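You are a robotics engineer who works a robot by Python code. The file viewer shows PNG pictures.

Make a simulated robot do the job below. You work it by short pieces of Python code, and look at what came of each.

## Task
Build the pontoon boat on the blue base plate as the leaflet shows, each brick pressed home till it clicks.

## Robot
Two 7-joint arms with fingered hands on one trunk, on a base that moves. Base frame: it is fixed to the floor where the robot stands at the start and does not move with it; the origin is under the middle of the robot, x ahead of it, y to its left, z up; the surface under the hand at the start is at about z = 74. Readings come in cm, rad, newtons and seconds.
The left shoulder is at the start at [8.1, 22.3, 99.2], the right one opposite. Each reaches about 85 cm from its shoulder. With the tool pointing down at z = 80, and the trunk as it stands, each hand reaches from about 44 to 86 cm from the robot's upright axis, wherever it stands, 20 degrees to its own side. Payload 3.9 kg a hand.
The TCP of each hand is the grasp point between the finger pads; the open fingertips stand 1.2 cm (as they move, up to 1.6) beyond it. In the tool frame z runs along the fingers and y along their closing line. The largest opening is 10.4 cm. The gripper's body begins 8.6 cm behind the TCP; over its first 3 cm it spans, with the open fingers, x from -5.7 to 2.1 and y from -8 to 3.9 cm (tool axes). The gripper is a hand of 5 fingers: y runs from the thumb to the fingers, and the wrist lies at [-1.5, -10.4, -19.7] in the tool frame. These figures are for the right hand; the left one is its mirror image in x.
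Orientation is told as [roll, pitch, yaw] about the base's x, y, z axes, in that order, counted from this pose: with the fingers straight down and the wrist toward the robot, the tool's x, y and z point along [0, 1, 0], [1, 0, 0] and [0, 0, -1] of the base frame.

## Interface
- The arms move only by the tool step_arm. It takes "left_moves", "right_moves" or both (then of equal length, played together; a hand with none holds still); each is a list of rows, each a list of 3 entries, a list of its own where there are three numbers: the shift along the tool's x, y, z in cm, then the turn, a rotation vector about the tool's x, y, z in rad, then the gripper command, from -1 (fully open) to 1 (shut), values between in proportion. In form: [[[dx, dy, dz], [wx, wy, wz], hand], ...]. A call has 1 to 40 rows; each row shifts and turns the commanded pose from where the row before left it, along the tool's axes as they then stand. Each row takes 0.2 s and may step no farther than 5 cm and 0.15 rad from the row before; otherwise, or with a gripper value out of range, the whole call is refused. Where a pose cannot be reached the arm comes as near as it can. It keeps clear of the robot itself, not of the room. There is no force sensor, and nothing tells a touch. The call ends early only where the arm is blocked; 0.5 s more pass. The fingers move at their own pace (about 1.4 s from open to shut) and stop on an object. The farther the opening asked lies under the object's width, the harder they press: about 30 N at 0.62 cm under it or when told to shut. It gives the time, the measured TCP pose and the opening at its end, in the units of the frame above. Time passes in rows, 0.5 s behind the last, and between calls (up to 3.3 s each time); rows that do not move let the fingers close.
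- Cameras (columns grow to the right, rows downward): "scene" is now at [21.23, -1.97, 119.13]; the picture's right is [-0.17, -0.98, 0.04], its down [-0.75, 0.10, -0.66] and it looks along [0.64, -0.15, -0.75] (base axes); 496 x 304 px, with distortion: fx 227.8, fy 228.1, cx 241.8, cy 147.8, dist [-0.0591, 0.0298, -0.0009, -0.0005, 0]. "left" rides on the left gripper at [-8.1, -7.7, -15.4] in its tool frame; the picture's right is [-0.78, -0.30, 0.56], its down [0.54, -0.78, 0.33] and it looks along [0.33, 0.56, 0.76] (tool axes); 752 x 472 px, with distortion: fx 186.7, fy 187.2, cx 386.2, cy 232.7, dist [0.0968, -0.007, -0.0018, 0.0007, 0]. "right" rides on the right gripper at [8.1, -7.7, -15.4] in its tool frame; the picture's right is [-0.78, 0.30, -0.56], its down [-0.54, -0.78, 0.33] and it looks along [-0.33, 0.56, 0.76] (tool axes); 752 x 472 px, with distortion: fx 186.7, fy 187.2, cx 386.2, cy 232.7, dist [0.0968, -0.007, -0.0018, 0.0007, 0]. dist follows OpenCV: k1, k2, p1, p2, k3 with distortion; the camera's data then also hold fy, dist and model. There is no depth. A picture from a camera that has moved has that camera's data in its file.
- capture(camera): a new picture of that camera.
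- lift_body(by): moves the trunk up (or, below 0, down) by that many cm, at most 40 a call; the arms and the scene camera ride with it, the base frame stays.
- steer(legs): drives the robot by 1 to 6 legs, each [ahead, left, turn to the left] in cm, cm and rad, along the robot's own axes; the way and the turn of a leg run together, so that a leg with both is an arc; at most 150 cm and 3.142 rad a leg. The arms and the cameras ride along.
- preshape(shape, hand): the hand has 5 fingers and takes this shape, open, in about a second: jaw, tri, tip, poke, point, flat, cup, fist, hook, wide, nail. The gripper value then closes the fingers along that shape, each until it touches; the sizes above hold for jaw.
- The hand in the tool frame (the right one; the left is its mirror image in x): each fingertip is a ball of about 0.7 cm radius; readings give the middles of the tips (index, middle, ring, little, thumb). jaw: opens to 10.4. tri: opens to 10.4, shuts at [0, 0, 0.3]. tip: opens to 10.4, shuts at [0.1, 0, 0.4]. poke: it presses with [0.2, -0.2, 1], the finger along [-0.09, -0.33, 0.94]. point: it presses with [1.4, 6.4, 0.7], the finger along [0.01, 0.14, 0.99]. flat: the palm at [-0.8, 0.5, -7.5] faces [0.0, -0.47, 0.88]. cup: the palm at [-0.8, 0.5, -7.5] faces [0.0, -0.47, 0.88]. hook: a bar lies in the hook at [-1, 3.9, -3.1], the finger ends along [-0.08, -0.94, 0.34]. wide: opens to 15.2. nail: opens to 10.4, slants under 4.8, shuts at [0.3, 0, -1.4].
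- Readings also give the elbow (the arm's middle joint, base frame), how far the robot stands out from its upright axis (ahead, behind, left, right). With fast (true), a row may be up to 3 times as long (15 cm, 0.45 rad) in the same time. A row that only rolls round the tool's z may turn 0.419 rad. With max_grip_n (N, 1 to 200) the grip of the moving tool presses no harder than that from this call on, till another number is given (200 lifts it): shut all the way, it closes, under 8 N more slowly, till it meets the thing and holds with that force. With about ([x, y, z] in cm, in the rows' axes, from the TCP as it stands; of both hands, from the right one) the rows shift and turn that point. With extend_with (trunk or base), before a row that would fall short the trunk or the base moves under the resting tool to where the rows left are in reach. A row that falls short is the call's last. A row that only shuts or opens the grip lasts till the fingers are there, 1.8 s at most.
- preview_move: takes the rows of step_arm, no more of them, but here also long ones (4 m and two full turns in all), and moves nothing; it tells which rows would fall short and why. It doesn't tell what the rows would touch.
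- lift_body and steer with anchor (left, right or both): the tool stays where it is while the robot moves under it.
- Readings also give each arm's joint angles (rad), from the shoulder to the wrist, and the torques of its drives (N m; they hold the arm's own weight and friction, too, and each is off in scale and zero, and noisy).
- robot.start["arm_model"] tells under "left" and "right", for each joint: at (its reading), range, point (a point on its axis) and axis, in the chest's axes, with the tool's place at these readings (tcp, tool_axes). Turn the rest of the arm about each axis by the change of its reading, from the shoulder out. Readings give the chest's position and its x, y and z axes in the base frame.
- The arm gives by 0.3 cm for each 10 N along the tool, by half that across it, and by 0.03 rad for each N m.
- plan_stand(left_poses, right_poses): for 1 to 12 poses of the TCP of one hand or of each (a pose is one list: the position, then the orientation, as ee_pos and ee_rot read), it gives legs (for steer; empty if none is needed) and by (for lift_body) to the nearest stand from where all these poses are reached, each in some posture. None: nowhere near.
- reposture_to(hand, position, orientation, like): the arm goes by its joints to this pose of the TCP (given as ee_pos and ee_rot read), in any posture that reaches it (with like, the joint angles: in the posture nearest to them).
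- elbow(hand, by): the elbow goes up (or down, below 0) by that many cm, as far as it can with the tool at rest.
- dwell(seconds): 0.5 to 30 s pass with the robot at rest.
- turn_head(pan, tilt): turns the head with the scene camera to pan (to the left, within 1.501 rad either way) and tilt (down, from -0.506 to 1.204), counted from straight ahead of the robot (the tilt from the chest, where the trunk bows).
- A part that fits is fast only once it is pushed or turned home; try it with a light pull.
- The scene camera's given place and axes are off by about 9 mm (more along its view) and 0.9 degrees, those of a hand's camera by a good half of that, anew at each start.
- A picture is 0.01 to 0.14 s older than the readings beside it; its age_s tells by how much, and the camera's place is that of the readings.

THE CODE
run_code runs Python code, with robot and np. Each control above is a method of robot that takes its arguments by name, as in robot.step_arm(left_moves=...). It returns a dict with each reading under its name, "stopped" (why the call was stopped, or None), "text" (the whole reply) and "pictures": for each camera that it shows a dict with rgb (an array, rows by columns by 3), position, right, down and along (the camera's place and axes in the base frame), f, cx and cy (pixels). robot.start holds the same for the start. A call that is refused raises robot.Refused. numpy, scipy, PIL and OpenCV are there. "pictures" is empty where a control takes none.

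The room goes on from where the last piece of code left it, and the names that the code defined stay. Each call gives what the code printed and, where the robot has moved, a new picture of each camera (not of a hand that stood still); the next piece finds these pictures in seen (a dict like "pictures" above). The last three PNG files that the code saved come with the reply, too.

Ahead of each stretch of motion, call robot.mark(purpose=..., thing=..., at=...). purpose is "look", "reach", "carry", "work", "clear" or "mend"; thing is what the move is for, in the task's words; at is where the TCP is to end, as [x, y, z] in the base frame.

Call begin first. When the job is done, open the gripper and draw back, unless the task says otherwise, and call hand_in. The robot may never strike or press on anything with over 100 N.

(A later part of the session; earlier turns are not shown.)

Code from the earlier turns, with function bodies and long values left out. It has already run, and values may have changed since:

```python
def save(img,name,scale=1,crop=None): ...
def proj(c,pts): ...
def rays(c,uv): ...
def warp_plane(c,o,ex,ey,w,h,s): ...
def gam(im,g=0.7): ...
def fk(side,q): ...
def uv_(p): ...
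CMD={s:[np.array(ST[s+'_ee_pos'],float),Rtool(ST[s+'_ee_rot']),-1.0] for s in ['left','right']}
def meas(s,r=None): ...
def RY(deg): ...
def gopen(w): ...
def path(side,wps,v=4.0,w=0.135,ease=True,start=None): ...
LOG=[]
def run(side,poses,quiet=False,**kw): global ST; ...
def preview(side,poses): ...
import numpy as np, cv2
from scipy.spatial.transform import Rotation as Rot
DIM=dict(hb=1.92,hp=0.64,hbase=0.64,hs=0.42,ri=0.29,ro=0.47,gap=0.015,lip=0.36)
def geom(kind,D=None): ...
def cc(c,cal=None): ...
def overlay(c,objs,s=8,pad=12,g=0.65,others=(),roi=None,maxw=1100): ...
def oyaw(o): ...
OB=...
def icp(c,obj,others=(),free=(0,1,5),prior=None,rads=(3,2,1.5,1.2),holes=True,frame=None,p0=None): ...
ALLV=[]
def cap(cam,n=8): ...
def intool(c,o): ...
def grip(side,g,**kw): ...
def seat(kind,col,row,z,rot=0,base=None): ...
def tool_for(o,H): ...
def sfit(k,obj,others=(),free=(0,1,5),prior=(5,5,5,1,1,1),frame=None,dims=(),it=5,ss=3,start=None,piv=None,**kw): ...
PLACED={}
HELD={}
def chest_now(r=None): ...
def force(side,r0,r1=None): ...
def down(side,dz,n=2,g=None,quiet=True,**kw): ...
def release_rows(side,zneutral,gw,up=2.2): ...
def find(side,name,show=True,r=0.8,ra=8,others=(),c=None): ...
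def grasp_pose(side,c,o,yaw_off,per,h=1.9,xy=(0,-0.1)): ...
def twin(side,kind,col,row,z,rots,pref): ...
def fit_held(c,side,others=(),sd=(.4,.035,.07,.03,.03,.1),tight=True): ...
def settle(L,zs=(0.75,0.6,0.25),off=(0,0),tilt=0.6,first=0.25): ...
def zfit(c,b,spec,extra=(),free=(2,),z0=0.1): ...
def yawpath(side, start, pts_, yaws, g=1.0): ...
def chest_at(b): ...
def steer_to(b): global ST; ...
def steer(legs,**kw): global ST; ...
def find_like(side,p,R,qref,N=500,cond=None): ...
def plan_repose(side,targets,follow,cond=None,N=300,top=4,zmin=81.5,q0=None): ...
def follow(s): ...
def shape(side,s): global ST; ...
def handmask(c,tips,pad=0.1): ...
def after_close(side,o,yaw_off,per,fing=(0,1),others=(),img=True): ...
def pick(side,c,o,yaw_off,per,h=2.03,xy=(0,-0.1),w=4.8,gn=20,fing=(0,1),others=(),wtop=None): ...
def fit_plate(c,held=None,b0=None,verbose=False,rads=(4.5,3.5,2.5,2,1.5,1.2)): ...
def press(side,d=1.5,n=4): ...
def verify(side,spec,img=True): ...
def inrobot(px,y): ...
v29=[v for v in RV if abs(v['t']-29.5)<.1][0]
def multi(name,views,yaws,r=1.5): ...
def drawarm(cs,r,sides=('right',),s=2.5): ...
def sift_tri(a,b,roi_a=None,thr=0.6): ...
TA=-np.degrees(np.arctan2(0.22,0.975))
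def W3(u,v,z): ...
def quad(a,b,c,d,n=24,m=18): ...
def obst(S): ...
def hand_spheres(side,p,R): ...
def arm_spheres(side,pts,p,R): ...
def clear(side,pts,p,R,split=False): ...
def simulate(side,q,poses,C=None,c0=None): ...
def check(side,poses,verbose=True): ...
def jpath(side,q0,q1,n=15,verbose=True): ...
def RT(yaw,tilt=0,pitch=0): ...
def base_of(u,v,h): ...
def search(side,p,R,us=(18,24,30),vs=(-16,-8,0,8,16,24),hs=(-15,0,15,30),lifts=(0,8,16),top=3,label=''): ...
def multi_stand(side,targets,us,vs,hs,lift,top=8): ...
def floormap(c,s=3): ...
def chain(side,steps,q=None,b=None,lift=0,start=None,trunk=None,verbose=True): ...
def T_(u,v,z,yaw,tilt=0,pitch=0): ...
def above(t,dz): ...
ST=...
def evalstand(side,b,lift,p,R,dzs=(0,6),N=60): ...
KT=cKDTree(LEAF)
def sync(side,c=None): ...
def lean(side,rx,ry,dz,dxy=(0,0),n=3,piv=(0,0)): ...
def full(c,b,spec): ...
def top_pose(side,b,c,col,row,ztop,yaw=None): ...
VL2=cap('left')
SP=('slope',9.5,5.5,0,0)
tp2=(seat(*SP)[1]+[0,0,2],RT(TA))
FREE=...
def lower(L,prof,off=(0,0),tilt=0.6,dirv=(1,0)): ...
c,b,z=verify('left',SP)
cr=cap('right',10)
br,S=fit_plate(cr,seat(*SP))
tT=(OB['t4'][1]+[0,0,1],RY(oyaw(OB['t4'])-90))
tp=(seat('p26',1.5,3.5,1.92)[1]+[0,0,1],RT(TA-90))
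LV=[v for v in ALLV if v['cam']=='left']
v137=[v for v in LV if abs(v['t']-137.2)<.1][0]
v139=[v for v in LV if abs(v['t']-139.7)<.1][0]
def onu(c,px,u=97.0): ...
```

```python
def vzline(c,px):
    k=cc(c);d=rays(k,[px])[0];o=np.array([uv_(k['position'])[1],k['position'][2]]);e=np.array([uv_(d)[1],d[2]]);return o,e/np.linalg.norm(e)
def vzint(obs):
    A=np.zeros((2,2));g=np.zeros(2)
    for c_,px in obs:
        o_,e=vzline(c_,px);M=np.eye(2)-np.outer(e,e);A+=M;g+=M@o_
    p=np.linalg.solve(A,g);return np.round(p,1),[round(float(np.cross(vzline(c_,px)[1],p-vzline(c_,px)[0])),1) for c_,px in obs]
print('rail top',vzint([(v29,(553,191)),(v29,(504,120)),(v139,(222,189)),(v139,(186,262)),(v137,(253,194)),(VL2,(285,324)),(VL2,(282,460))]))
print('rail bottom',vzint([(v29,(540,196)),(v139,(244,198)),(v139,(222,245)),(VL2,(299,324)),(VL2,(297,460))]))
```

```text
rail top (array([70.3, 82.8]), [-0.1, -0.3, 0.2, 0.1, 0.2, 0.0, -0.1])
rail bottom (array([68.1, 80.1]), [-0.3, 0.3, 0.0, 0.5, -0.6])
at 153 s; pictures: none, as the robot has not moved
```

```python
def obst(S):
    sh=S.shape[:-1];P=S.reshape(-1,3);u=0.975*P[:,0]-0.22*P[:,1];v=0.22*P[:,0]+0.975*P[:,1]
    return np.minimum(np.minimum(KT.query(P)[0],97-u),np.where(P[:,2]>89,69.3,67.3)-v).reshape(sh)
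st0=(CMD['left'][0]+[0,0,2],CMD['left'][1],0)
for bs in [(2,16,0),(0,20,5),(2,12,10),(0,24,0),(4,20,-10),(0,16,10)]:
  for ps_ in [(-1,-24,-12)]:
    w,q=chain('left',[('up',[above(tp2,7),T_(42,-22,88,0),T_(33,-8,90,0)]),('base',bs),('toT',[T_(42,56,86,-4),above(tT,5),tT]),('upT',[above(tT,5),T_(38,56,84,-4),T_(28,46,86,-30)]),('base',ps_),('place',[T_(38,-20,86,-60),above(tp,4),tp])],start=st0,verbose=bs==(2,16,0));print(bs,np.round(w,2),np.round(q,2))
```

```text
up 12 arm 13.9 hand 12.7 err 0.183 margin 0.00/0.00 [ 0.39  1.15 -0.73  2.51  0.54 -1.68  1.45] elz 107
base (2, 16, 0) clear -3.1 tcp uv [30. 43.] 90 yaw 22
toT 11 arm -6.5 hand 4.9 err 0.135 margin 0.00/1.08 [ 0.42  0.95 -0.63  1.43  0.88 -0.73  0.23] elz 102
upT 10 arm -6.4 hand 4.9 err 0.000 margin 0.09/0.09 [-0.06  1.81 -0.73  2.43  0.28 -0.37  1.09] elz 126
base (-1, -24, -12) clear -5.9 tcp uv [31. -0.] 86 yaw -42
place 12 arm 8.4 hand 10.9 err 0.000 margin 0.08/0.84 [ 0.7   0.46 -0.83  1.4   1.24 -1.16 -0.84] elz 97
(2, 16, 0) [-6.51  4.92  0.18  0.  ] [ 0.7   0.46 -0.83  1.4   1.24 -1.16 -0.84]
(0, 20, 5) [-10.12   4.92   0.18   0.  ] [ 0.8   0.53 -1.01  1.4   1.35 -1.05 -0.8 ]
(2, 12, 10) [-2.18  4.92  0.18  0.  ] [ 0.77  0.51 -0.96  1.4   1.32 -1.08 -0.81]
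(0, 24, 0) [-14.07   4.92   0.18   0.  ] [ 0.8   0.53 -1.02  1.4   1.36 -1.05 -0.8 ]
(4, 20, -10) [-9.33  4.92  0.18  0.  ] [ 0.69  0.45 -0.8   1.4   1.22 -1.18 -0.84]
(0, 16, 10) [-5.67  4.92  0.18  0.  ] [ 0.8   0.53 -1.01  1.4   1.35 -1.05 -0.8 ]
at 153 s; pictures: none, as the robot has not moved
```

```python
for bs in [(0,14,0),(0,10,10),(-3,14,8),(2,8,0),(0,16,-8),(0,6,5)]:
  for ps_ in [(-1,-24,-12)]:
    w,q=chain('left',[('up',[above(tp2,7),T_(52,-26,97,0),T_(53,-14,107,0)]),('base',bs),('toT',[T_(52,54,104,-4),above(tT,15),above(tT,5),tT]),('upT',[above(tT,18),T_(52,50,107,-10)]),('base',ps_),('place',[T_(50,-14,103,-45),T_(48,-32,90,-80),above(tp,4),tp])],start=st0,verbose=bs==(0,14,0));print(bs,np.round(w,2),np.round(q,2))
```

```text
up 12 arm 14.2 hand 13.1 err 0.000 margin 0.22/0.22 [ 1.27  0.95 -0.91  1.99  0.9  -1.78  1.14] elz 114
base (0, 14, 0) clear 2.4 tcp uv [49. 43.] 107 yaw 22
toT 13 arm -2.0 hand 4.9 err 0.000 margin 0.31/1.21 [ 0.69  1.02 -1.01  1.3   1.06 -0.59  0.24] elz 106
upT 10 arm -2.0 hand 4.9 err 0.000 margin 0.65/0.65 [ 1.22  1.11 -0.83  1.69  1.25 -1.36  0.3 ] elz 115
base (-1, -24, -12) clear -0.5 tcp uv [57.  0.] 107 yaw -22
place 16 arm 7.9 hand 5.4 err 0.000 margin 0.57/0.97 [ 0.87  0.56 -1.14  1.4   1.43 -0.98 -0.79] elz 101
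(0, 14, 0) [-2.03  4.92  0.    0.22] [ 0.87  0.56 -1.14  1.4   1.43 -0.98 -0.79]
(0, 10, 10) [3.48 4.92 0.   0.22] [ 0.87  0.56 -1.13  1.4   1.43 -0.98 -0.79]
(-3, 14, 8) [-0.02  4.92  0.    0.22] [ 0.87  0.56 -1.13  1.4   1.42 -0.98 -0.79]
(2, 8, 0) [2.73 4.92 0.   0.22] [ 0.87  0.56 -1.14  1.4   1.43 -0.97 -0.79]
(0, 16, -8) [-4.9   4.85  0.    0.22] [ 0.87  0.56 -1.13  1.4   1.42 -0.98 -0.79]
(0, 6, 5) [5.21 4.88 0.   0.22] [ 0.87  0.56 -1.14  1.4   1.43 -0.97 -0.79]
at 153 s; pictures: none, as the robot has not moved
```

```python
down('left',0.4,n=1,quiet=False);print(force('left',FREE)[0])
robot.mark(purpose='clear',thing='grey slope brick',at=T_(53,-14,107,0)[0].tolist())
rel_=release_rows('left',76.35,4.3)
ps=rel_+path('left',[above(tp2,7)+(gopen(5),),T_(52,-26,97,0)+(gopen(7),),T_(53,-14,107,0)+(gopen(8),)],start=rel_[-1]);o_=check('left',ps)
if preview('left',ps):
    run('left',ps);shape('left','tri');sync('left')
    cr=cap('right',10);br,S=fit_plate(cr);print({n:zfit(cr,br,v)[0] for n,v in PLACED.items()})
    w,q=chain('left',[('base',(1,5,5)),('toT',[T_(52,54,104,-4),above(tT,15),above(tT,5),tT])])
    if w[0]>4:
        robot.mark(purpose='reach',thing='tan deck plate',at=tT[0].tolist())
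        steer([steer_to(base_of(1,5,5))]);sync('left')
        ps=path('left',[T_(52,54,104,-4)+(gopen(6),),above(tT,15)+(gopen(5),),above(tT,5)+(gopen(5),)]);o_=check('left',ps);preview('left',ps)
```

```text
left t 153.5 pos [ 41.24 -48.21  76.36] rpy [ -1.89  -0.46 -13.98] err [ 0.1  -0.27  1.61] [-0.015 -0.012  0.003] w 2.49 q [0.948, 0.262, -1.344, 1.302, 0.307, -1.319, 1.506] el [31.34, -13.69, 100.67]
[  2.1  -3.6 -24.6]
clear arm 14.2 hand 13.1 | end arm 19.9 hand 13.1 | ikerr 0.000 margin 0.23 q end [ 1.27  0.95 -0.91  1.98  0.9  -1.78  1.14] elbow z 114
15 rows: every row is in reach
left t 158.5 pos [ 48.58 -25.33 107.14] rpy [ -0.11   0.17 -12.83] err [-0.06  0.    0.14] [-0.001  0.003 -0.002] w 8.02 q [1.265, 0.96, -0.909, 1.997, 0.911, -1.784, 1.141] el [36.74, 6.01, 114.16]
[[-0.94, 5.74, 0.29], [0.79, 5.38, 0.42], [2.44, -0.74, -5.48], [3.58, -0.76, -6.18], [-0.01, -5.9, 0.09]] 9.49
{'gA': array([0.007]), 'gC': array([0.02]), 's1': array([0.021]), 'gB': array([0.014]), 'gD': array([-0.017]), 's2': array([0.007])}
base (1, 5, 5) clear 5.1 tcp uv [47. 38.] 107 yaw 27
toT 14 arm 5.8 hand 4.9 err 0.000 margin 0.29/0.94 [ 0.75  0.91 -0.9   0.98  1.4  -0.64 -0.33] elz 104
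steer stopped: None base [1.67 4.  ] -7.4 uv [0.7 4.3]
left t 162.5 pos [ 53.82  26.53 107.17] rpy [-0.06  0.29 14.15] err [0.33 0.35 0.04] [-0.002  0.002 -0.007] w 9.73 q [1.265, 0.96, -0.909, 1.997, 0.911, -1.784, 1.141] el [29.48, 48.93, 114.1]
right t 162.5 pos [ 43.49 -36.37 101.12] rpy [-0.23  0.   30.42] err [-0.23  0.14  0.81] [-0.     0.002 -0.004] w 7.51 q [1.059, 1.281, -0.888, 1.791, 1.6, -1.129, -0.236] el [5.9, -50.14, 114.91]
clear arm 5.9 hand 4.9 | end arm 6.0 hand 4.9 | ikerr 0.000 margin 0.29 q end [ 0.8   0.99 -0.89  1.1   1.36 -0.73 -0.23] elbow z 107
13 rows: every row is in reach
at 163 s; pictures: scene, right, left
```

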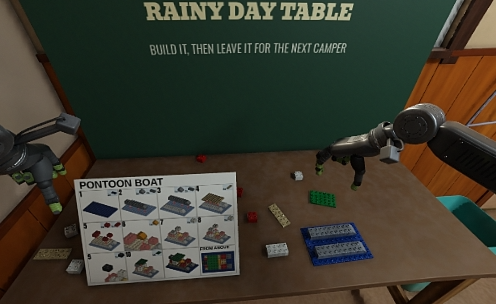

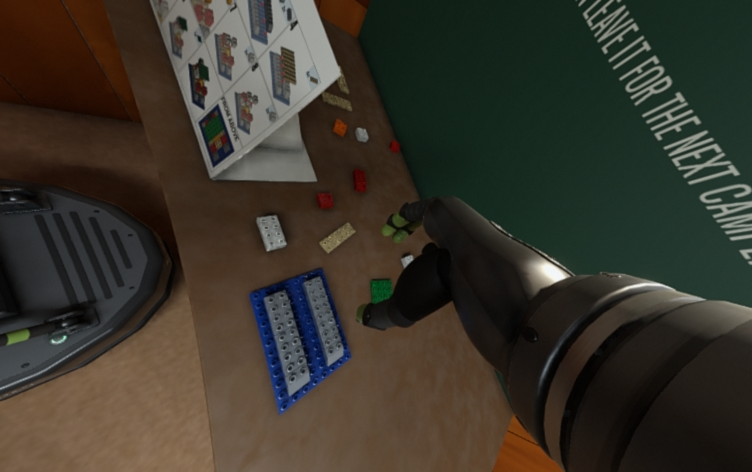

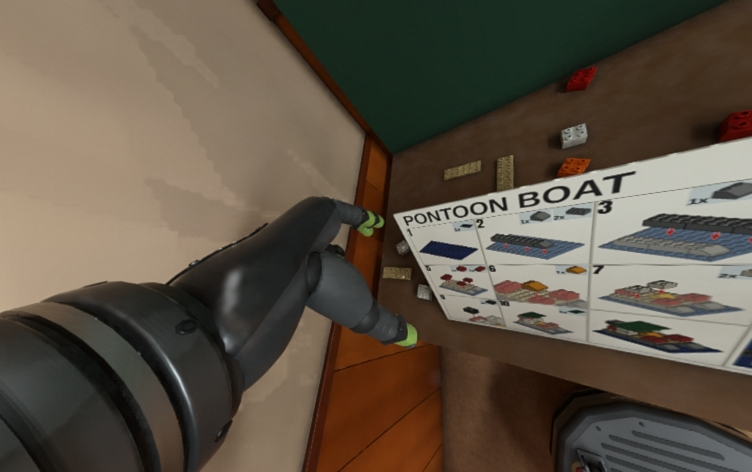

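```python
VLF=cap('left',16);VRF=cap('right',16)
def curclear(side):
    a,h=clear(side,(fk(side,ST[side+'_joint angles'])[2]@chest_now()[0].T+chest_now()[1])[None],*meas(side),True);print('now clear arm %.1f hand %.1f'%(a[0],h[0]));return min(a[0],h[0])
run('left',ps[:7]);ok=curclear('left')>3.5
if ok and check('left',ps[7:])[:,:2].min()>3.5:
    run('left',ps[7:]);curclear('left');c,o=find('left','t4')
def leafrect(c,x0,x1,y0,y1,s):
    TL,TR,BL=W3(56.3,42.0,100.4),W3(55.7,-0.4,100.3),W3(41.0,42.0,74.6);e1=(TR-TL)/42;e2=(BL-TL)/29.7
    return gam(warp_plane(cc(c),TL+x0*e1+y0*e2,e1,e2,x1-x0,y1-y0,s),.8)
save(leafrect(VLF,10,34,11,30,55),'a.png')
```

```text
left t 169.1 pos [62.97 42.96 99.42] rpy [  0.06   0.   -16.44] err [ 0.   -0.08  0.28] [ 0.001 -0.     0.003] w 5.55 q [1.058, 1.122, -0.794, 1.358, 1.311, -1.143, -0.045] el [24.16, 52.7, 112.66]
now clear arm 6.1 hand 7.2
clear arm 6.0 hand 4.9 | end arm 6.0 hand 4.9 | ikerr 0.000 margin 0.94 q end [ 0.78  0.98 -0.85  1.1   1.34 -0.75 -0.23] elbow z 106
left t 170.7 pos [63.17 44.01 80.13] rpy [  0.06   0.   -16.44] err [ 0.04 -0.08  0.18] [ 0.001 -0.     0.001] w 4.98 q [0.782, 0.99, -0.864, 1.105, 1.347, -0.737, -0.23] el [23.81, 50.63, 105.86]
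now clear arm 5.9 hand 5.0
t4 [63.13 43.76 73.95] 73.4 med 2.6 rms 0.37
at 171 s; pictures: scene, left, find.png, a.png
```

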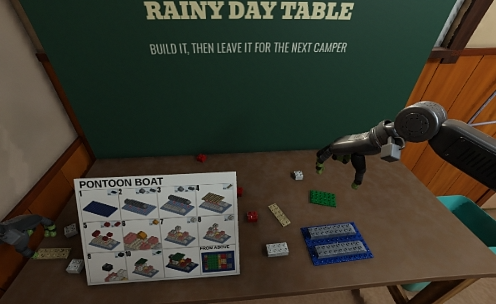

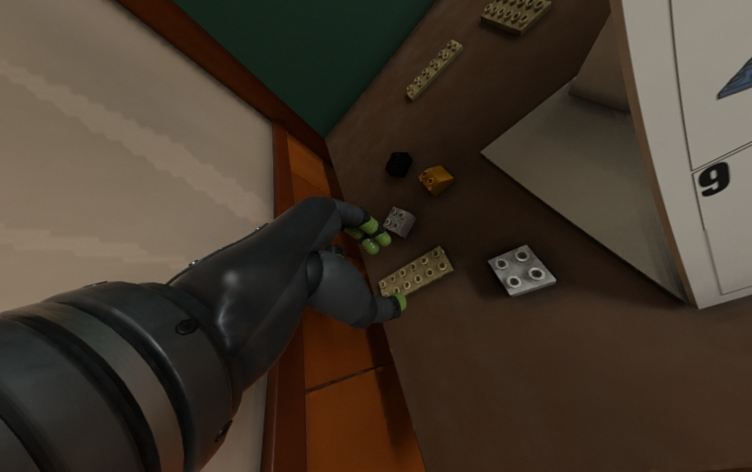

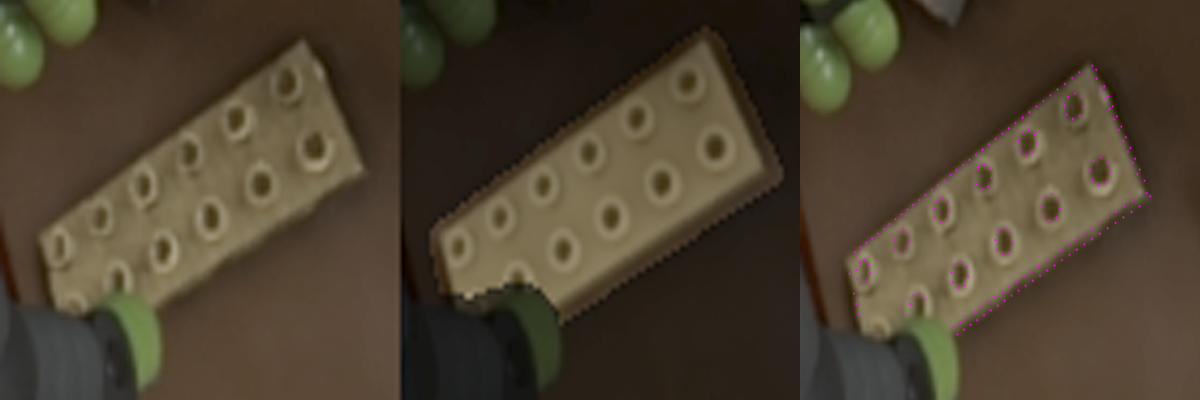

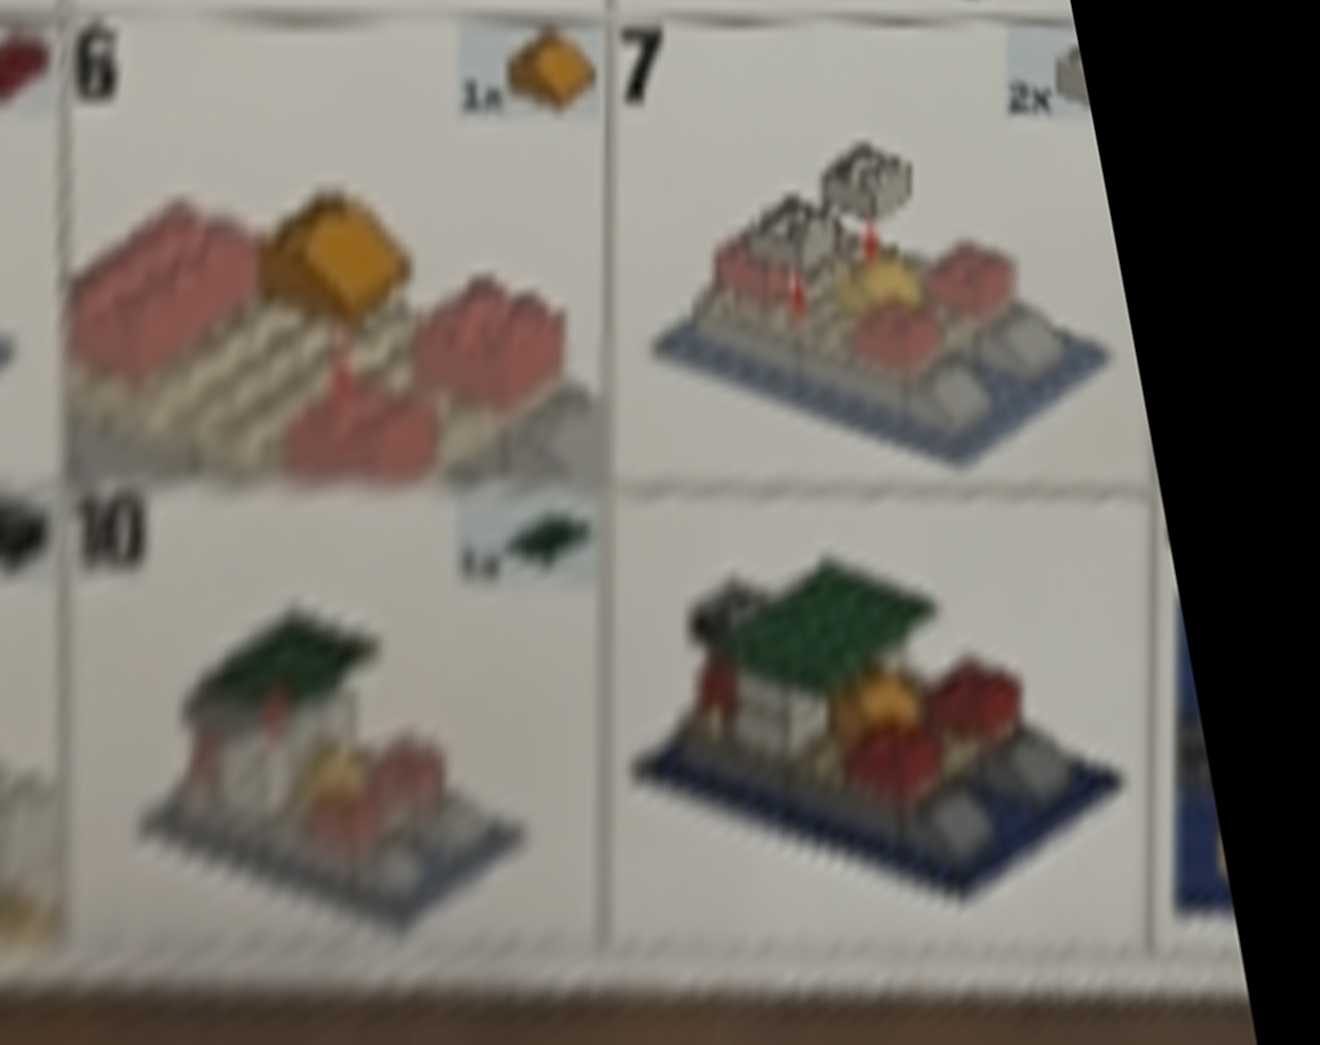

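```python
o2=pick('left',c,o,90,180,h=1.0,xy=(0,-0.1),w=4.1,wtop=4.3,gn=12)
print(force('left',LOG[-2][3])[0])
```

```text
left t 172.6 pos [63.17 43.84 75.3 ] rpy [ -0.06   0.06 -16.44] err [-0.02 -0.03  0.53] [-0.001  0.001  0.002] w 2.81 q [0.742, 0.895, -0.855, 0.962, 1.377, -0.663, -0.344] el [24.55, 48.44, 103.8]
in hand [ 0.05 -0.25  1.42] yaw rel -1.3 tilt [-0.3 -0. ] z 73.96 tips [[-0.83, 1.84, 0.39], [0.95, 1.96, 0.4], [0.06, -2.37, 0.36]] med 2.6
[ 0.3  0.2 -2.5]
at 173 s; pictures: scene, left, held.png
```

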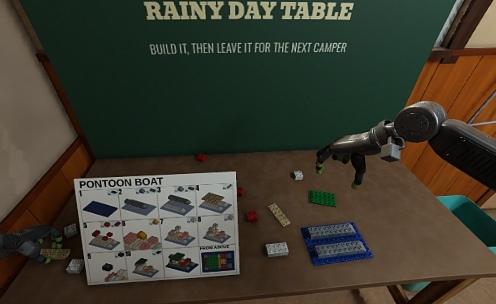

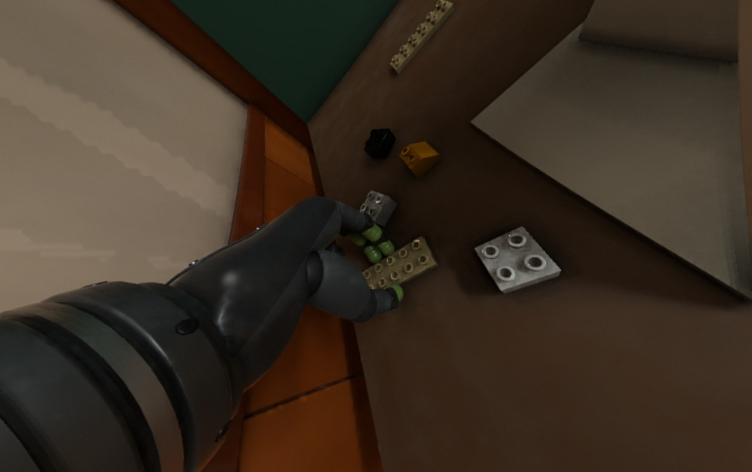

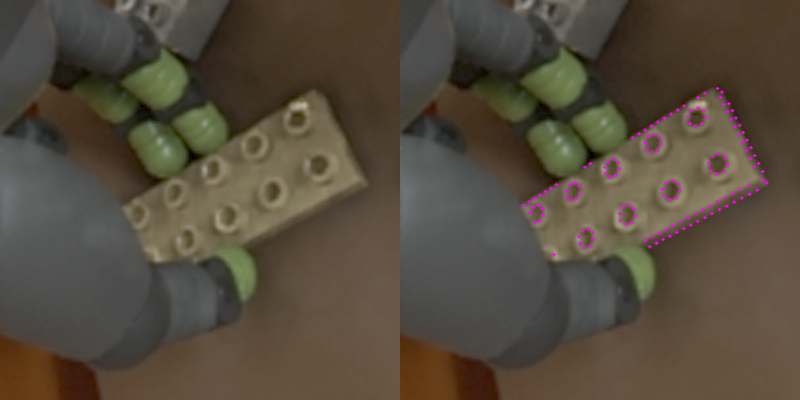

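```python
SP=twin('left','p26',1.5,3.5,1.92,(90,-90),-102)
robot.mark(purpose='carry',thing='tan deck plate',at=tool_for(seat(*SP),HELD['left'])[0].tolist())
p0,Ra,_=CMD['left']
run('left',[(p0+[0,0,z],Ra,1) for z in (0.6,1.4,2.4)])
c=cap('left');o,Sh=fit_held(c,'left',sd=(.4,.1,.2,.1,.1,.3));print(np.round(intool(c,o)[0],2),np.round(Rot.from_matrix(o[2]).as_euler('xyz',degrees=True),1),c['tips'][[0,1,4]].tolist(),Sh.med)
save(overlay(cc(c),[o],roi=(340,210,460,330),s=5),'a.png')
```

```text
left t 173.8 pos [63.27 43.77 77.39] rpy [  0.06  -0.11 -16.44] err [ 0.08 -0.1   0.22] [ 0.    -0.002  0.002] w 1.17 q [0.766, 0.944, -0.887, 1.03, 1.372, -0.679, -0.283] el [24.24, 49.24, 105.26]
[ 0.26 -0.18  1.4 ] [-0.4 -1.2 72.8] [[-0.86, 1.08, 0.37], [0.92, 1.29, 0.39], [0.06, -1.42, 0.31]] 3.5206493999295305
at 174 s; pictures: scene, left, a.png
```

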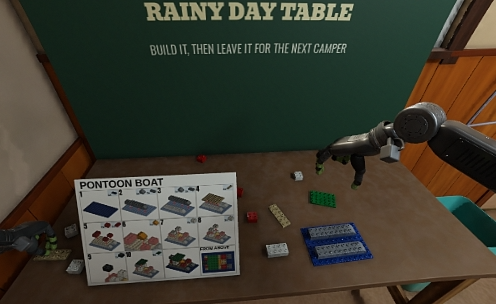

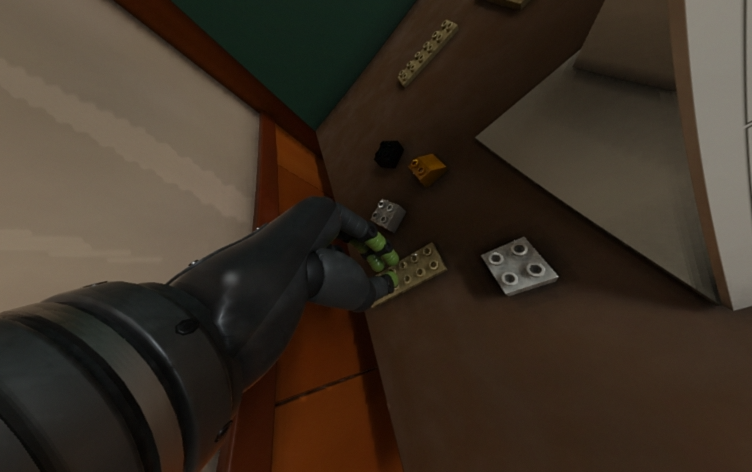

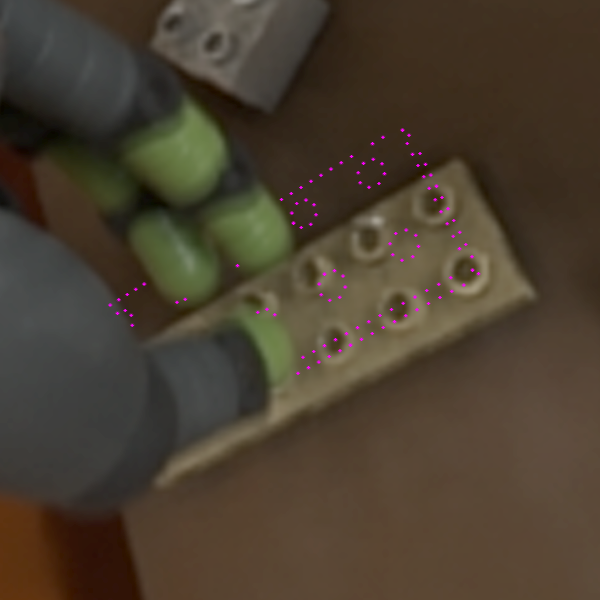

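```python
robot.mark(purpose='mend',thing='tan deck plate',at=[63.15,43.8,75.1])
F0=LOG[-1][3]
c,o=find('left','t4',show=False,c=c,r=0.6,ra=5)
pg,Rg=grasp_pose('left',c,o,90,180,h=1.2,xy=(0,-0.15));p0=CMD['left'][0]
run('left',[(p0,Rg,gopen(4.1)),(pg+[0,0,1],Rg,gopen(4.1)),(pg+[0,0,.2],Rg,gopen(4.1)),(pg-[0,0,.4],Rg,gopen(4.1)),(pg-[0,0,.9],Rg,gopen(4.1))],max_grip_n=6)
c=cap('left');k=cc(c);o2,S=sfit(k,icp(k,o)[0],free=(0,1,2,5),prior=[1,1,.3,1,1,.1]);print(intool(c,o2)[0],o2[1],c['tp'],c['tips'][[0,1,4]].tolist(),force('left',F0)[0])
for n in ['w4','ye']:
    o_,m=icp(k,OB[n],free=(0,1,2,5),rads=(4,3,2,1.5));o_,S=sfit(k,o_,free=(0,1,2,5),it=8);print(n,np.round(o_[1],2),round(oyaw(o_),1),S.med)
save(gam(c['rgb'],.55),'a.png',7,(345,215,445,315))
```

```text
t4 [62.84 43.8  73.96] 72.4 med 2.6 rms 0.4
left t 175.6 pos [63.09 43.63 75.13] rpy [ -0.06  -0.23 -17.42] err [ 0.09 -0.24  1.25] [-0.002 -0.004  0.004] w 4.19 q [0.75, 0.887, -0.867, 0.934, 1.421, -0.654, -0.396] el [24.91, 48.16, 103.66]
[ 0.0912231  -0.27322012  1.36725453] [62.91187384 43.83199933 73.80657299] [63.14133452 43.66078382 75.17419461] [[-0.88, 2.68, 0.41], [0.95, 2.67, 0.46], [0.05, -2.99, 0.29]] [  2.6   0.7 -16.2]
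w4 [56.24 35.88 73.83] -19.5 3.587799708312383
ye [70.24 32.63 73.74] -100.9 1.1052974997502196
at 176 s; pictures: scene, left, a.png
```

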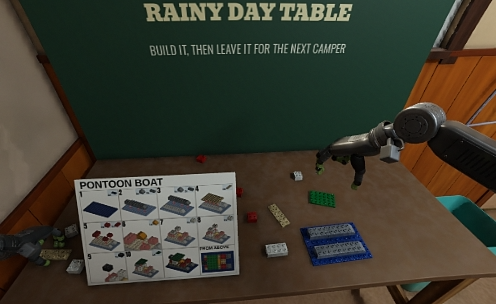

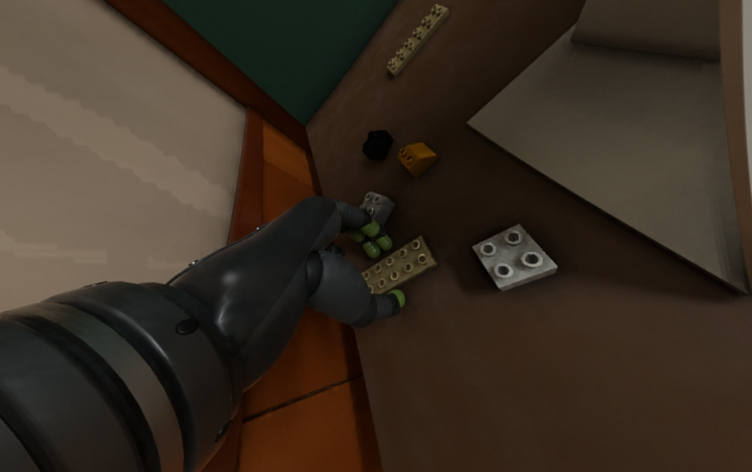

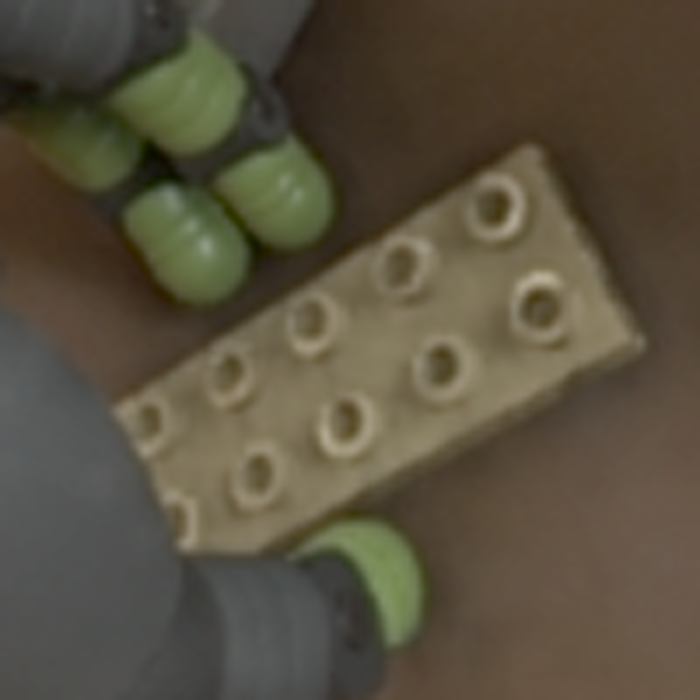

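```python
import time
print(CMD['left'], ST['left_fingertips'], ST['left_grip_width'])
c=cap('left',4);save(gam(c['rgb'],.6),'l.png')
```

```text
[array([63.00011201, 43.86503397, 73.88284092]), array([[ 0.30280087,  0.95305385,  0.        ],
       [ 0.95305385, -0.30280087,  0.        ],
       [ 0.        ,  0.        , -1.        ]]), 0.21153846153846168] [[-0.88, 2.68, 0.41], [0.95, 2.67, 0.46], [2.47, -0.75, -5.57], [3.58, -0.76, -6.18], [0.05, -2.99, 0.29]] 4.19
at 176 s; pictures: l.png
```

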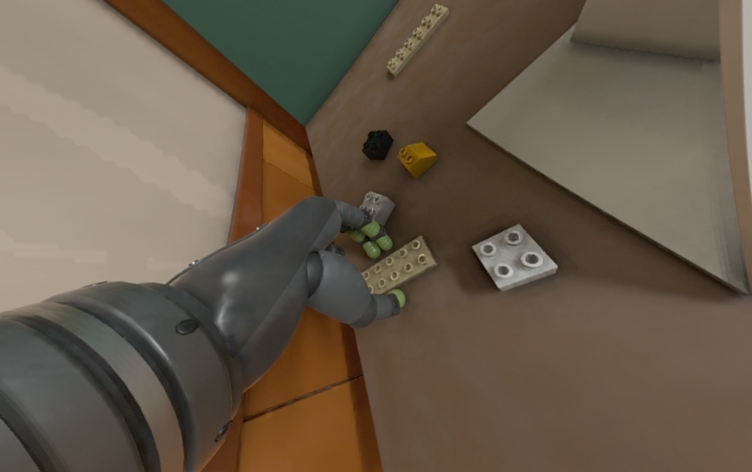

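```python
robot.mark(purpose='reach',thing='tan 2x6 plate',at=[63.1,43.6,75.1])
grip('left',1.0,max_grip_n=6)
print(ST['left_fingertips'],ST['left_grip_width'],force('left',FREE))
o2=after_close('left',OB['t4'],90,180)
```

```text
left t 176.3 pos [63.25 43.6  75.32] rpy [ -0.11  -0.46 -17.25] err [ 0.25 -0.27  1.44] [-0.004 -0.007  0.007] w 3.45 q [0.749, 0.888, -0.867, 0.935, 1.421, -0.651, -0.394] el [24.9, 47.94, 104.03]
[[-0.86, 2.57, 0.37], [0.9, 1.82, 0.38], [2.47, -0.75, -5.57], [3.58, -0.76, -6.18], [0.05, -2.99, 0.29]] 3.45 (array([-7.5,  7.2, -9.2]), array([-2.82,  2.34, -0.42,  2.01,  1.74,  1.68,  0.16]))
in hand [ 0.03 -0.69  1.3 ] yaw rel 1.0 tilt [0.  0.1] z 73.95 tips [[-0.86, 2.57, 0.37], [0.9, 1.82, 0.38], [0.05, -2.99, 0.29]] med 2.5
at 177 s; pictures: scene, left, held.png
```

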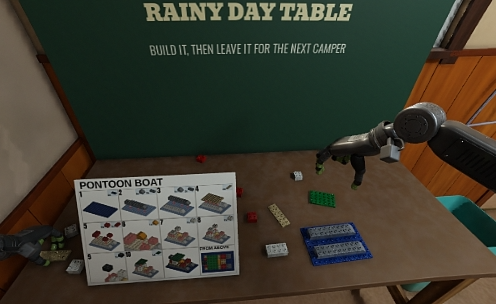

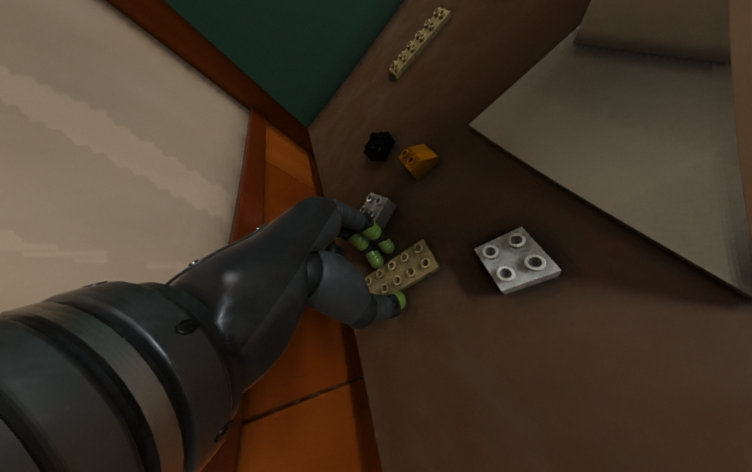

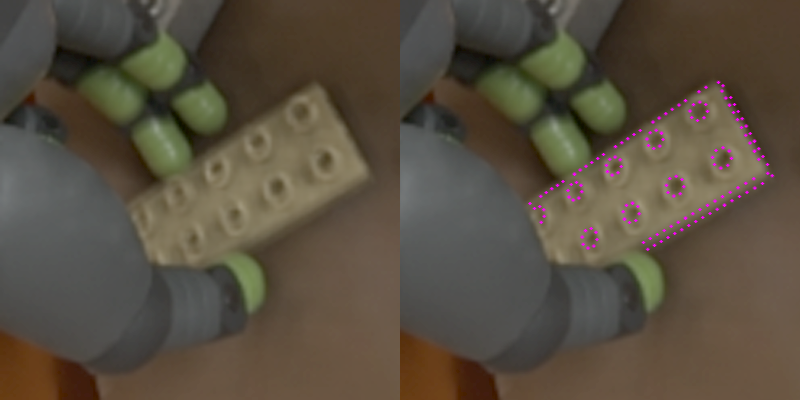

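```python
p,R,g=CMD['left']
run('left',[(p+[0,0,0.5],R,1),(p+[0,0,0.9],R,1),(p+[0,0,0.9],R,1)],max_grip_n=6)
print(ST['left_fingertips'],ST['left_grip_width'],force('left',FREE))
o2=after_close('left',OB['t4'],90,180)
```

```text
left t 177.8 pos [63.01 43.74 75.17] rpy [  0.11  -0.34 -17.48] err [ 0.01 -0.13  0.39] [ 0.    -0.006  0.003] w 2.15 q [0.744, 0.899, -0.867, 0.958, 1.41, -0.653, -0.379] el [24.57, 48.23, 103.92]
[[-0.89, 1.3, 0.41], [0.96, 1.25, 0.49], [2.45, -0.7, -5.97], [3.6, -0.92, -6.44], [-0.09, -2.75, 0.28]] 2.15 (array([-9.1,  7.3,  1.8]), array([-2.32,  2.16, -0.77,  1.65,  1.58,  1.55,  0.35]))
in hand [ 0.06 -0.25  1.36] yaw rel 2.0 tilt [ 0.2 -0.2] z 73.97 tips [[-0.89, 1.3, 0.41], [0.96, 1.25, 0.49], [-0.09, -2.75, 0.28]] med 3.6
at 178 s; pictures: scene, left, held.png
```

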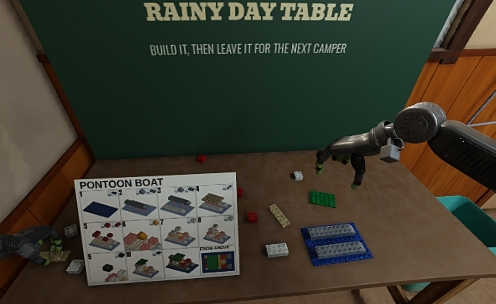

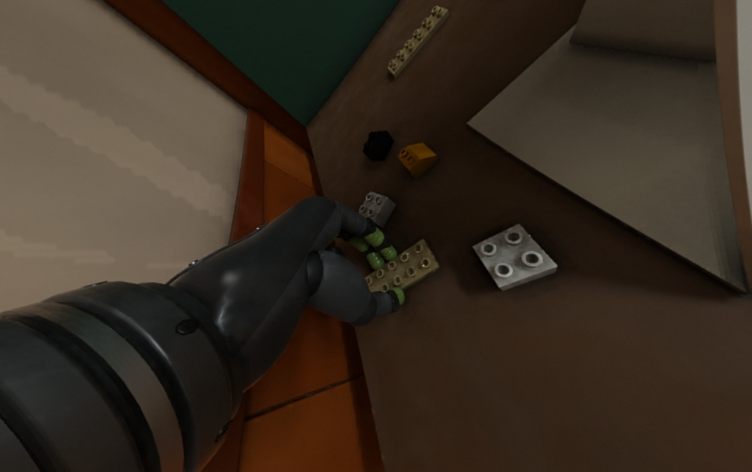

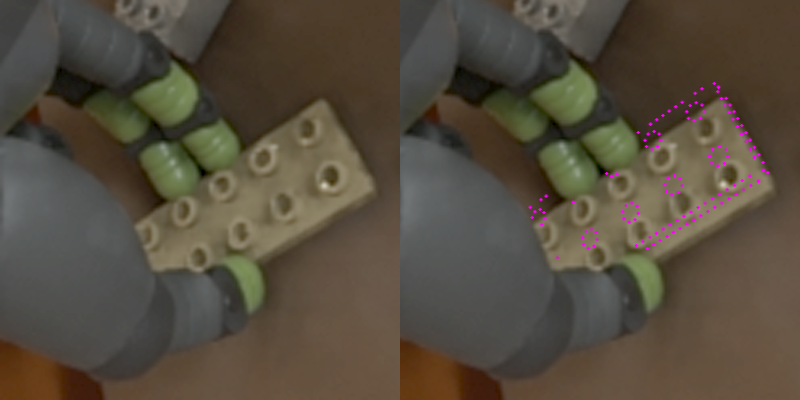

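```python
c,o=find('left','t4',r=1.2)
print(np.round(intool(c,o)[0],2))
k=cc(c)
o2,S=sfit(k,o,(),free=range(6),prior=[1,1,.3,.1,.1,.2],it=9);print(np.round(intool(c,o2)[0],2),np.round(np.degrees(S.y[3:5]),1),np.round(o2[1],2),S.med)
u=proj(k,o2[1]+[0,0,1]);hw=50;roi=(int(u[0]-hw),int(u[1]-hw),int(u[0]+hw),int(u[1]+hw))
save(np.hstack([gam(cv2.resize(c['rgb'][roi[1]:roi[3],roi[0]:roi[2]],(600,600),interpolation=cv2.INTER_CUBIC),.55),cv2.resize(overlay(k,[o2],roi=roi,s=600/2/hw,g=.55),(600,600))]),'held.png')
T=c['tips'];Tw=c['tp']+T@c['tR'].T;print('tips in plate frame',np.round((Tw-o2[1])@o2[2],2)[[0,1,4]])
print(geom('p26'));print(DIM)
```

```text
t4 [62.22 43.92 73.95] 74.2 med 2.6 rms 0.37
[-0.01 -0.86  1.38]
[ 0.02 -0.81  1.49] [-0.5 -0.9] [62.29 43.94 73.84] 2.497242380716499
tips in plate frame [[-0.99 -2.09  1.05]
 [ 0.87 -2.09  0.99]
 [-0.06  1.93  1.23]]
{'N': array([[ 0.,  0., -1.],
       [ 1.,  0., -0.],
       [ 0.,  0.,  1.],
       [-1.,  0., -0.],
       [ 0., -1.,  0.],
       [ 0.,  1.,  0.]]), 'd': array([0.   , 4.785, 0.64 , 4.785, 1.585, 1.585]), 'edges': [([-4.785000000000001, -1.5850000000000002, 0], [-4.785000000000001, 1.5850000000000002, 0], 0, 3), ([-4.785000000000001, -1.5850000000000002, 0], [4.785000000000001, -1.5850000000000002, 0], 0, 4), ([-4.785000000000001, 1.5850000000000002, 0], [4.785000000000001, 1.5850000000000002, 0], 0, 5), ([4.785000000000001, -1.5850000000000002, 0], [4.785000000000001, 1.5850000000000002, 0], 1, 0), ([4.785000000000001, -1.5850000000000002, 0], [4.785000000000001, -1.5850000000000002, 0.64], 1, 4), ([4.785000000000001, 1.5850000000000002, 0], [4.785000000000001, 1.5850000000000002, 0.64], 1, 5), ([4.785000000000001, -1.5850000000000002, 0.64], [4.785000000000001, 1.5850000000000002, 0.64], 2, 1), ([4.785000000000001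, -1.5850000000000002, 0.64], [-4.785000000000001, -1.5850000000000002, 0.64], 2, 4), ([4.785000000000001, 1.5850000000000002, 0.64], [-4.785000000000001, 1.5850000000000002, 0.64], 2, 5), ([-4.785000000000001, -1.5850000000000002, 0.64], [-4.785000000000001, 1.5850000000000002, 0.64], 3, 2), ([-4.785000000000001, -1.5850000000000002, 0.64], [-4.785000000000001, -1.5850000000000002, 0], 3, 4), ([-4.785000000000001, 1.5850000000000002, 0.64], [-4.785000000000001, 1.5850000000000002, 0], 3, 5)], 'studs': array([[-4.  , -0.8 ,  0.64],
       [-4.  ,  0.8 ,  0.64],
       [-2.4 , -0.8 ,  0.64],
       [-2.4 ,  0.8 ,  0.64],
       [-0.8 , -0.8 ,  0.64],
       [-0.8 ,  0.8 ,  0.64],
       [ 0.8 , -0.8 ,  0.64],
       [ 0.8 ,  0.8 ,  0.64],
       [ 2.4 , -0.8 ,  0.64],
       [ 2.4 ,  0.8 ,  0.64],
       [ 4.  , -0.8 ,  0.64],
       [ 4.  ,  0.8 ,  0.64]]), 'h': 0.64, 'a': 4.785000000000001, 'b': 1.5850000000000002, 'nx': 6, 'ny': 2}
{'hb': 1.92, 'hp': 0.64, 'hbase': 0.64, 'hs': 0.44, 'ri': 0.28, 'ro': 0.46, 'gap': 0.015, 'lip': 0.64}
at 178 s; pictures: find.png, held.png
```

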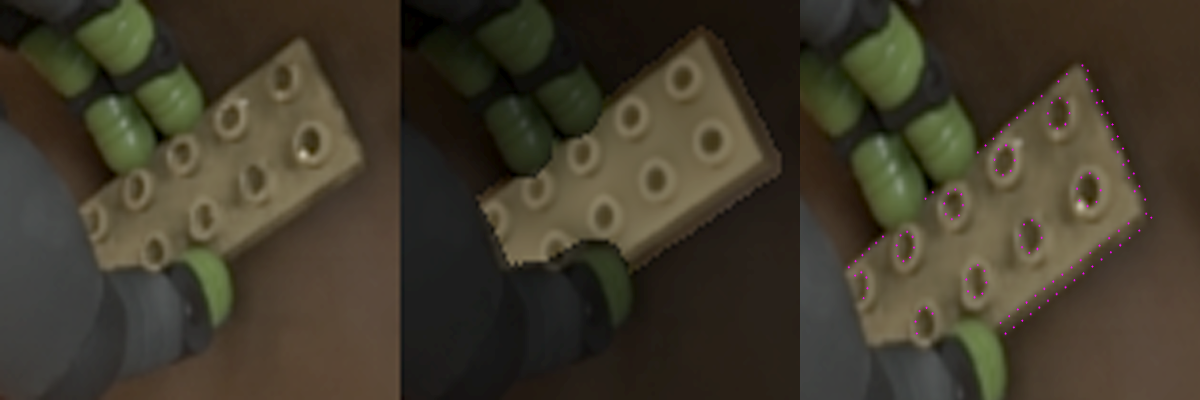

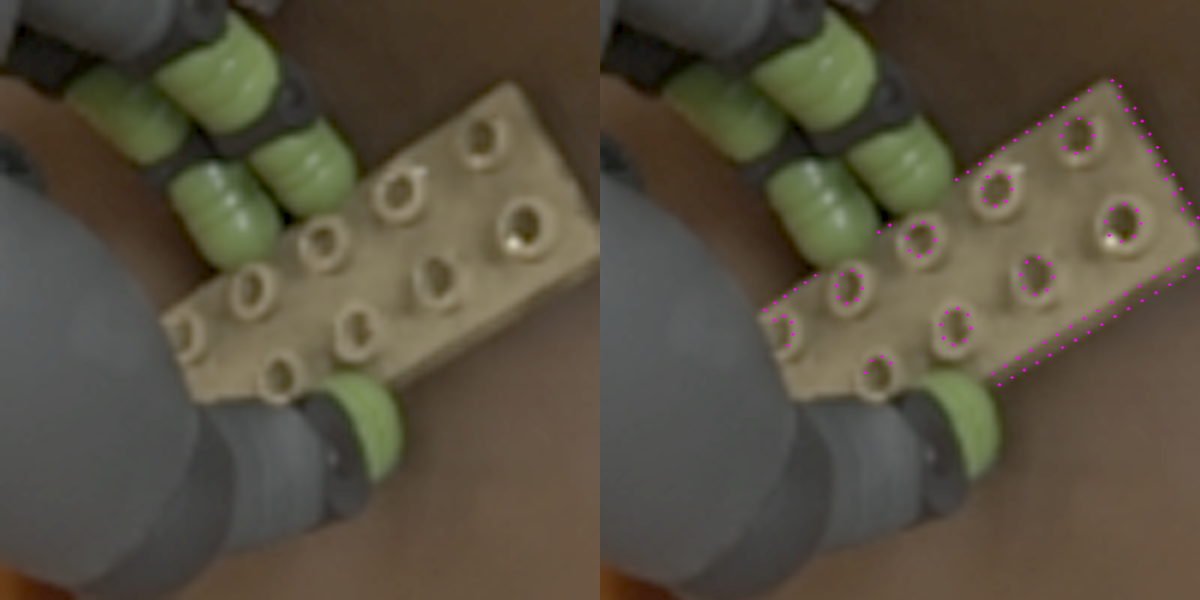

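```python
robot.mark(purpose='carry',thing='tan 2x6 plate',at=[63.0,43.8,76.6])
p,R,g=CMD['left']
run('left',[(p+[0,0,0.4],R,1),(p+[0,0,0.9],R,1),(p+[0,0,1.5],R,1)],max_grip_n=6)
print(ST['left_fingertips'],ST['left_grip_width'],force('left',FREE))
c=cap('left');save(gam(cv2.resize(c['rgb'][200:340,320:480],(800,700),interpolation=cv2.INTER_CUBIC),.55),'held.png')
for l in LOG:
    r=l[3];s=l[0]
    if 2.0<r[s+'_grip_width']<3.3: print(s,r['time_s'],r[s+'_grip_width'],np.array(r[s+'_fingertips'])[[0,1,4]].tolist())
```

```text
left t 178.9 pos [62.97 43.78 76.55] rpy [  0.11  -0.11 -17.53] err [-0.03 -0.09  0.27] [ 0.001 -0.003  0.002] w 1.02 q [0.75, 0.927, -0.867, 1.004, 1.391, -0.675, -0.337] el [24.4, 48.98, 104.71]
[[-0.74, 0.39, 0.3], [0.91, 0.34, 0.18], [2.55, -0.49, -6.45], [3.65, -0.61, -6.93], [-0.09, -1.37, 0.1]] 1.02 (array([-8. ,  7.4,  6.4]), array([-2.61,  2.06, -0.01,  1.08,  1.79,  1.55,  0.24]))
right 11.2 2.29 [[0.74, 1.87, 0.42], [-0.97, 1.86, 0.42], [0.07, -2.08, 0.34]]
right 13.8 2.28 [[0.74, 1.87, 0.42], [-1.0, 1.81, 0.35], [-0.07, -2.03, 0.18]]
right 14.8 2.28 [[0.74, 1.87, 0.42], [-1.02, 1.9, 0.35], [-0.3, -2.11, 0.19]]
right 15.5 2.28 [[0.74, 1.87, 0.42], [-1.02, 1.9, 0.35], [-0.3, -2.11, 0.19]]
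right 16.4 2.3 [[0.72, 1.77, 0.38], [-1.08, 1.94, 0.29], [-0.3, -2.08, 0.24]]
right 17.2 2.22 [[0.93, 1.72, 0.44], [-0.95, 1.81, 0.27], [-0.18, -2.14, 0.22]]
right 18.1 2.22 [[0.93, 1.72, 0.44], [-0.95, 1.81, 0.27], [-0.18, -2.14, 0.22]]
right 19.2 2.2 [[0.91, 1.74, 0.33], [-0.95, 1.81, 0.27], [-0.15, -2.28, 0.33]]
right 20.1 2.2 [[0.91, 1.74, 0.33], [-0.95, 1.81, 0.27], [-0.15, -2.28, 0.33]]
right 21.4 2.26 [[0.85, 1.72, 0.32], [-1.01, 1.75, 0.21], [-0.15, -2.28, 0.33]]
right 32.3 2.46 [[0.98, 2.03, 0.35], [-0.9, 1.98, 0.39], [0.05, -2.11, 0.19]]
right 36.4 2.45 [[0.98, 2.03, 0.35], [-0.9, 1.98, 0.39], [-0.01, -2.05, 0.32]]
right 38.2 2.44 [[0.82, 2.06, 0.39], [-0.9, 1.98, 0.39], [-0.02, -2.09, 0.31]]
right 39.1 2.44 [[0.81, 1.92, 0.44], [-0.89, 1.91, 0.27], [-0.03, -2.28, 0.25]]
right 40.2 2.34 [[0.9, 1.83, 0.29], [-0.75, 1.84, 0.32], [-0.01, -2.11, 0.21]]
right 40.8 2.36 [[0.9, 1.83, 0.29], [-0.74, 1.81, 0.19], [-0.01, -2.11, 0.21]]
right 44.6 2.36 [[0.69, 1.79, 0.42], [-0.9, 1.69, 0.3], [-0.01, -2.21, 0.24]]
right 45.1 2.37 [[0.85, 1.83, 0.3], [-0.81, 1.79, 0.33], [-0.01, -2.21, 0.24]]
right 61.9 2.69 [[0.48, 1.91, 0.46], [-0.99, -0.45, -5.31], [-0.22, -2.09, 0.3]]
right 62.8 2.57 [[-0.03, 1.86, 0.42], [-0.92, -0.17, -5.89], [0.27, -2.15, 0.25]]
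right 69.6 2.54 [[-0.03, 1.86, 0.42], [-0.92, -0.17, -5.89], [-0.05, -2.24, 0.28]]
right 70.5 2.6 [[-0.03, 1.86, 0.42], [-0.92, -0.17, -5.89], [-0.07, -2.12, 0.36]]
right 71.7 2.22 [[-0.03, 1.86, 0.42], [-0.92, -0.17, -5.89], [0.03, -2.05, 0.29]]
left 104.5 2.42 [[-0.83, 1.9, 0.36], [0.99, 1.76, 0.45], [-0.06, -2.17, 0.3]]
left 107.5 2.4 [[-0.85, 1.79, 0.39], [0.88, 1.81, 0.53], [0.02, -2.28, 0.29]]
left 114.4 2.39 [[-0.85, 1.79, 0.39], [0.88, 1.81, 0.53], [0.02, -2.28, 0.29]]
left 115.7 2.35 [[-0.85, 1.79, 0.39], [0.88, 1.81, 0.53], [0.02, -2.28, 0.29]]
left 116.9 2.23 [[-0.93, 1.73, 0.29], [0.76, 1.65, 0.17], [0.04, -2.28, 0.36]]
left 118.0 2.21 [[-1.0, 1.71, 0.4], [0.76, 1.65, 0.17], [-0.08, -2.27, 0.33]]
left 139.7 2.81 [[0.04, 2.08, 0.28], [0.92, -0.39, -5.0], [-0.05, -2.03, 0.24]]
left 142.6 2.67 [[-0.1, 2.09, 0.34], [0.94, -0.18, -5.86], [-0.05, -2.03, 0.24]]
left 149.8 2.56 [[-0.06, 2.03, 0.39], [0.94, -0.18, -5.86], [-0.01, -2.14, 0.25]]
left 151.7 2.68 [[-0.06, 2.03, 0.39], [0.94, -0.18, -5.86], [-0.01, -2.14, 0.25]]
left 152.8 2.48 [[-0.14, 2.05, 0.3], [0.9, -0.26, -5.9], [0.01, -1.96, 0.27]]
left 153.5 2.49 [[0.02, 2.01, 0.34], [0.9, -0.26, -5.9], [0.08, -1.85, 0.15]]
left 172.6 2.81 [[-0.83, 1.84, 0.39], [0.95, 1.96, 0.4], [0.06, -2.37, 0.36]]
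left 177.8 2.15 [[-0.89, 1.3, 0.41], [0.96, 1.25, 0.49], [-0.09, -2.75, 0.28]]
at 179 s; pictures: scene, left, held.png
```

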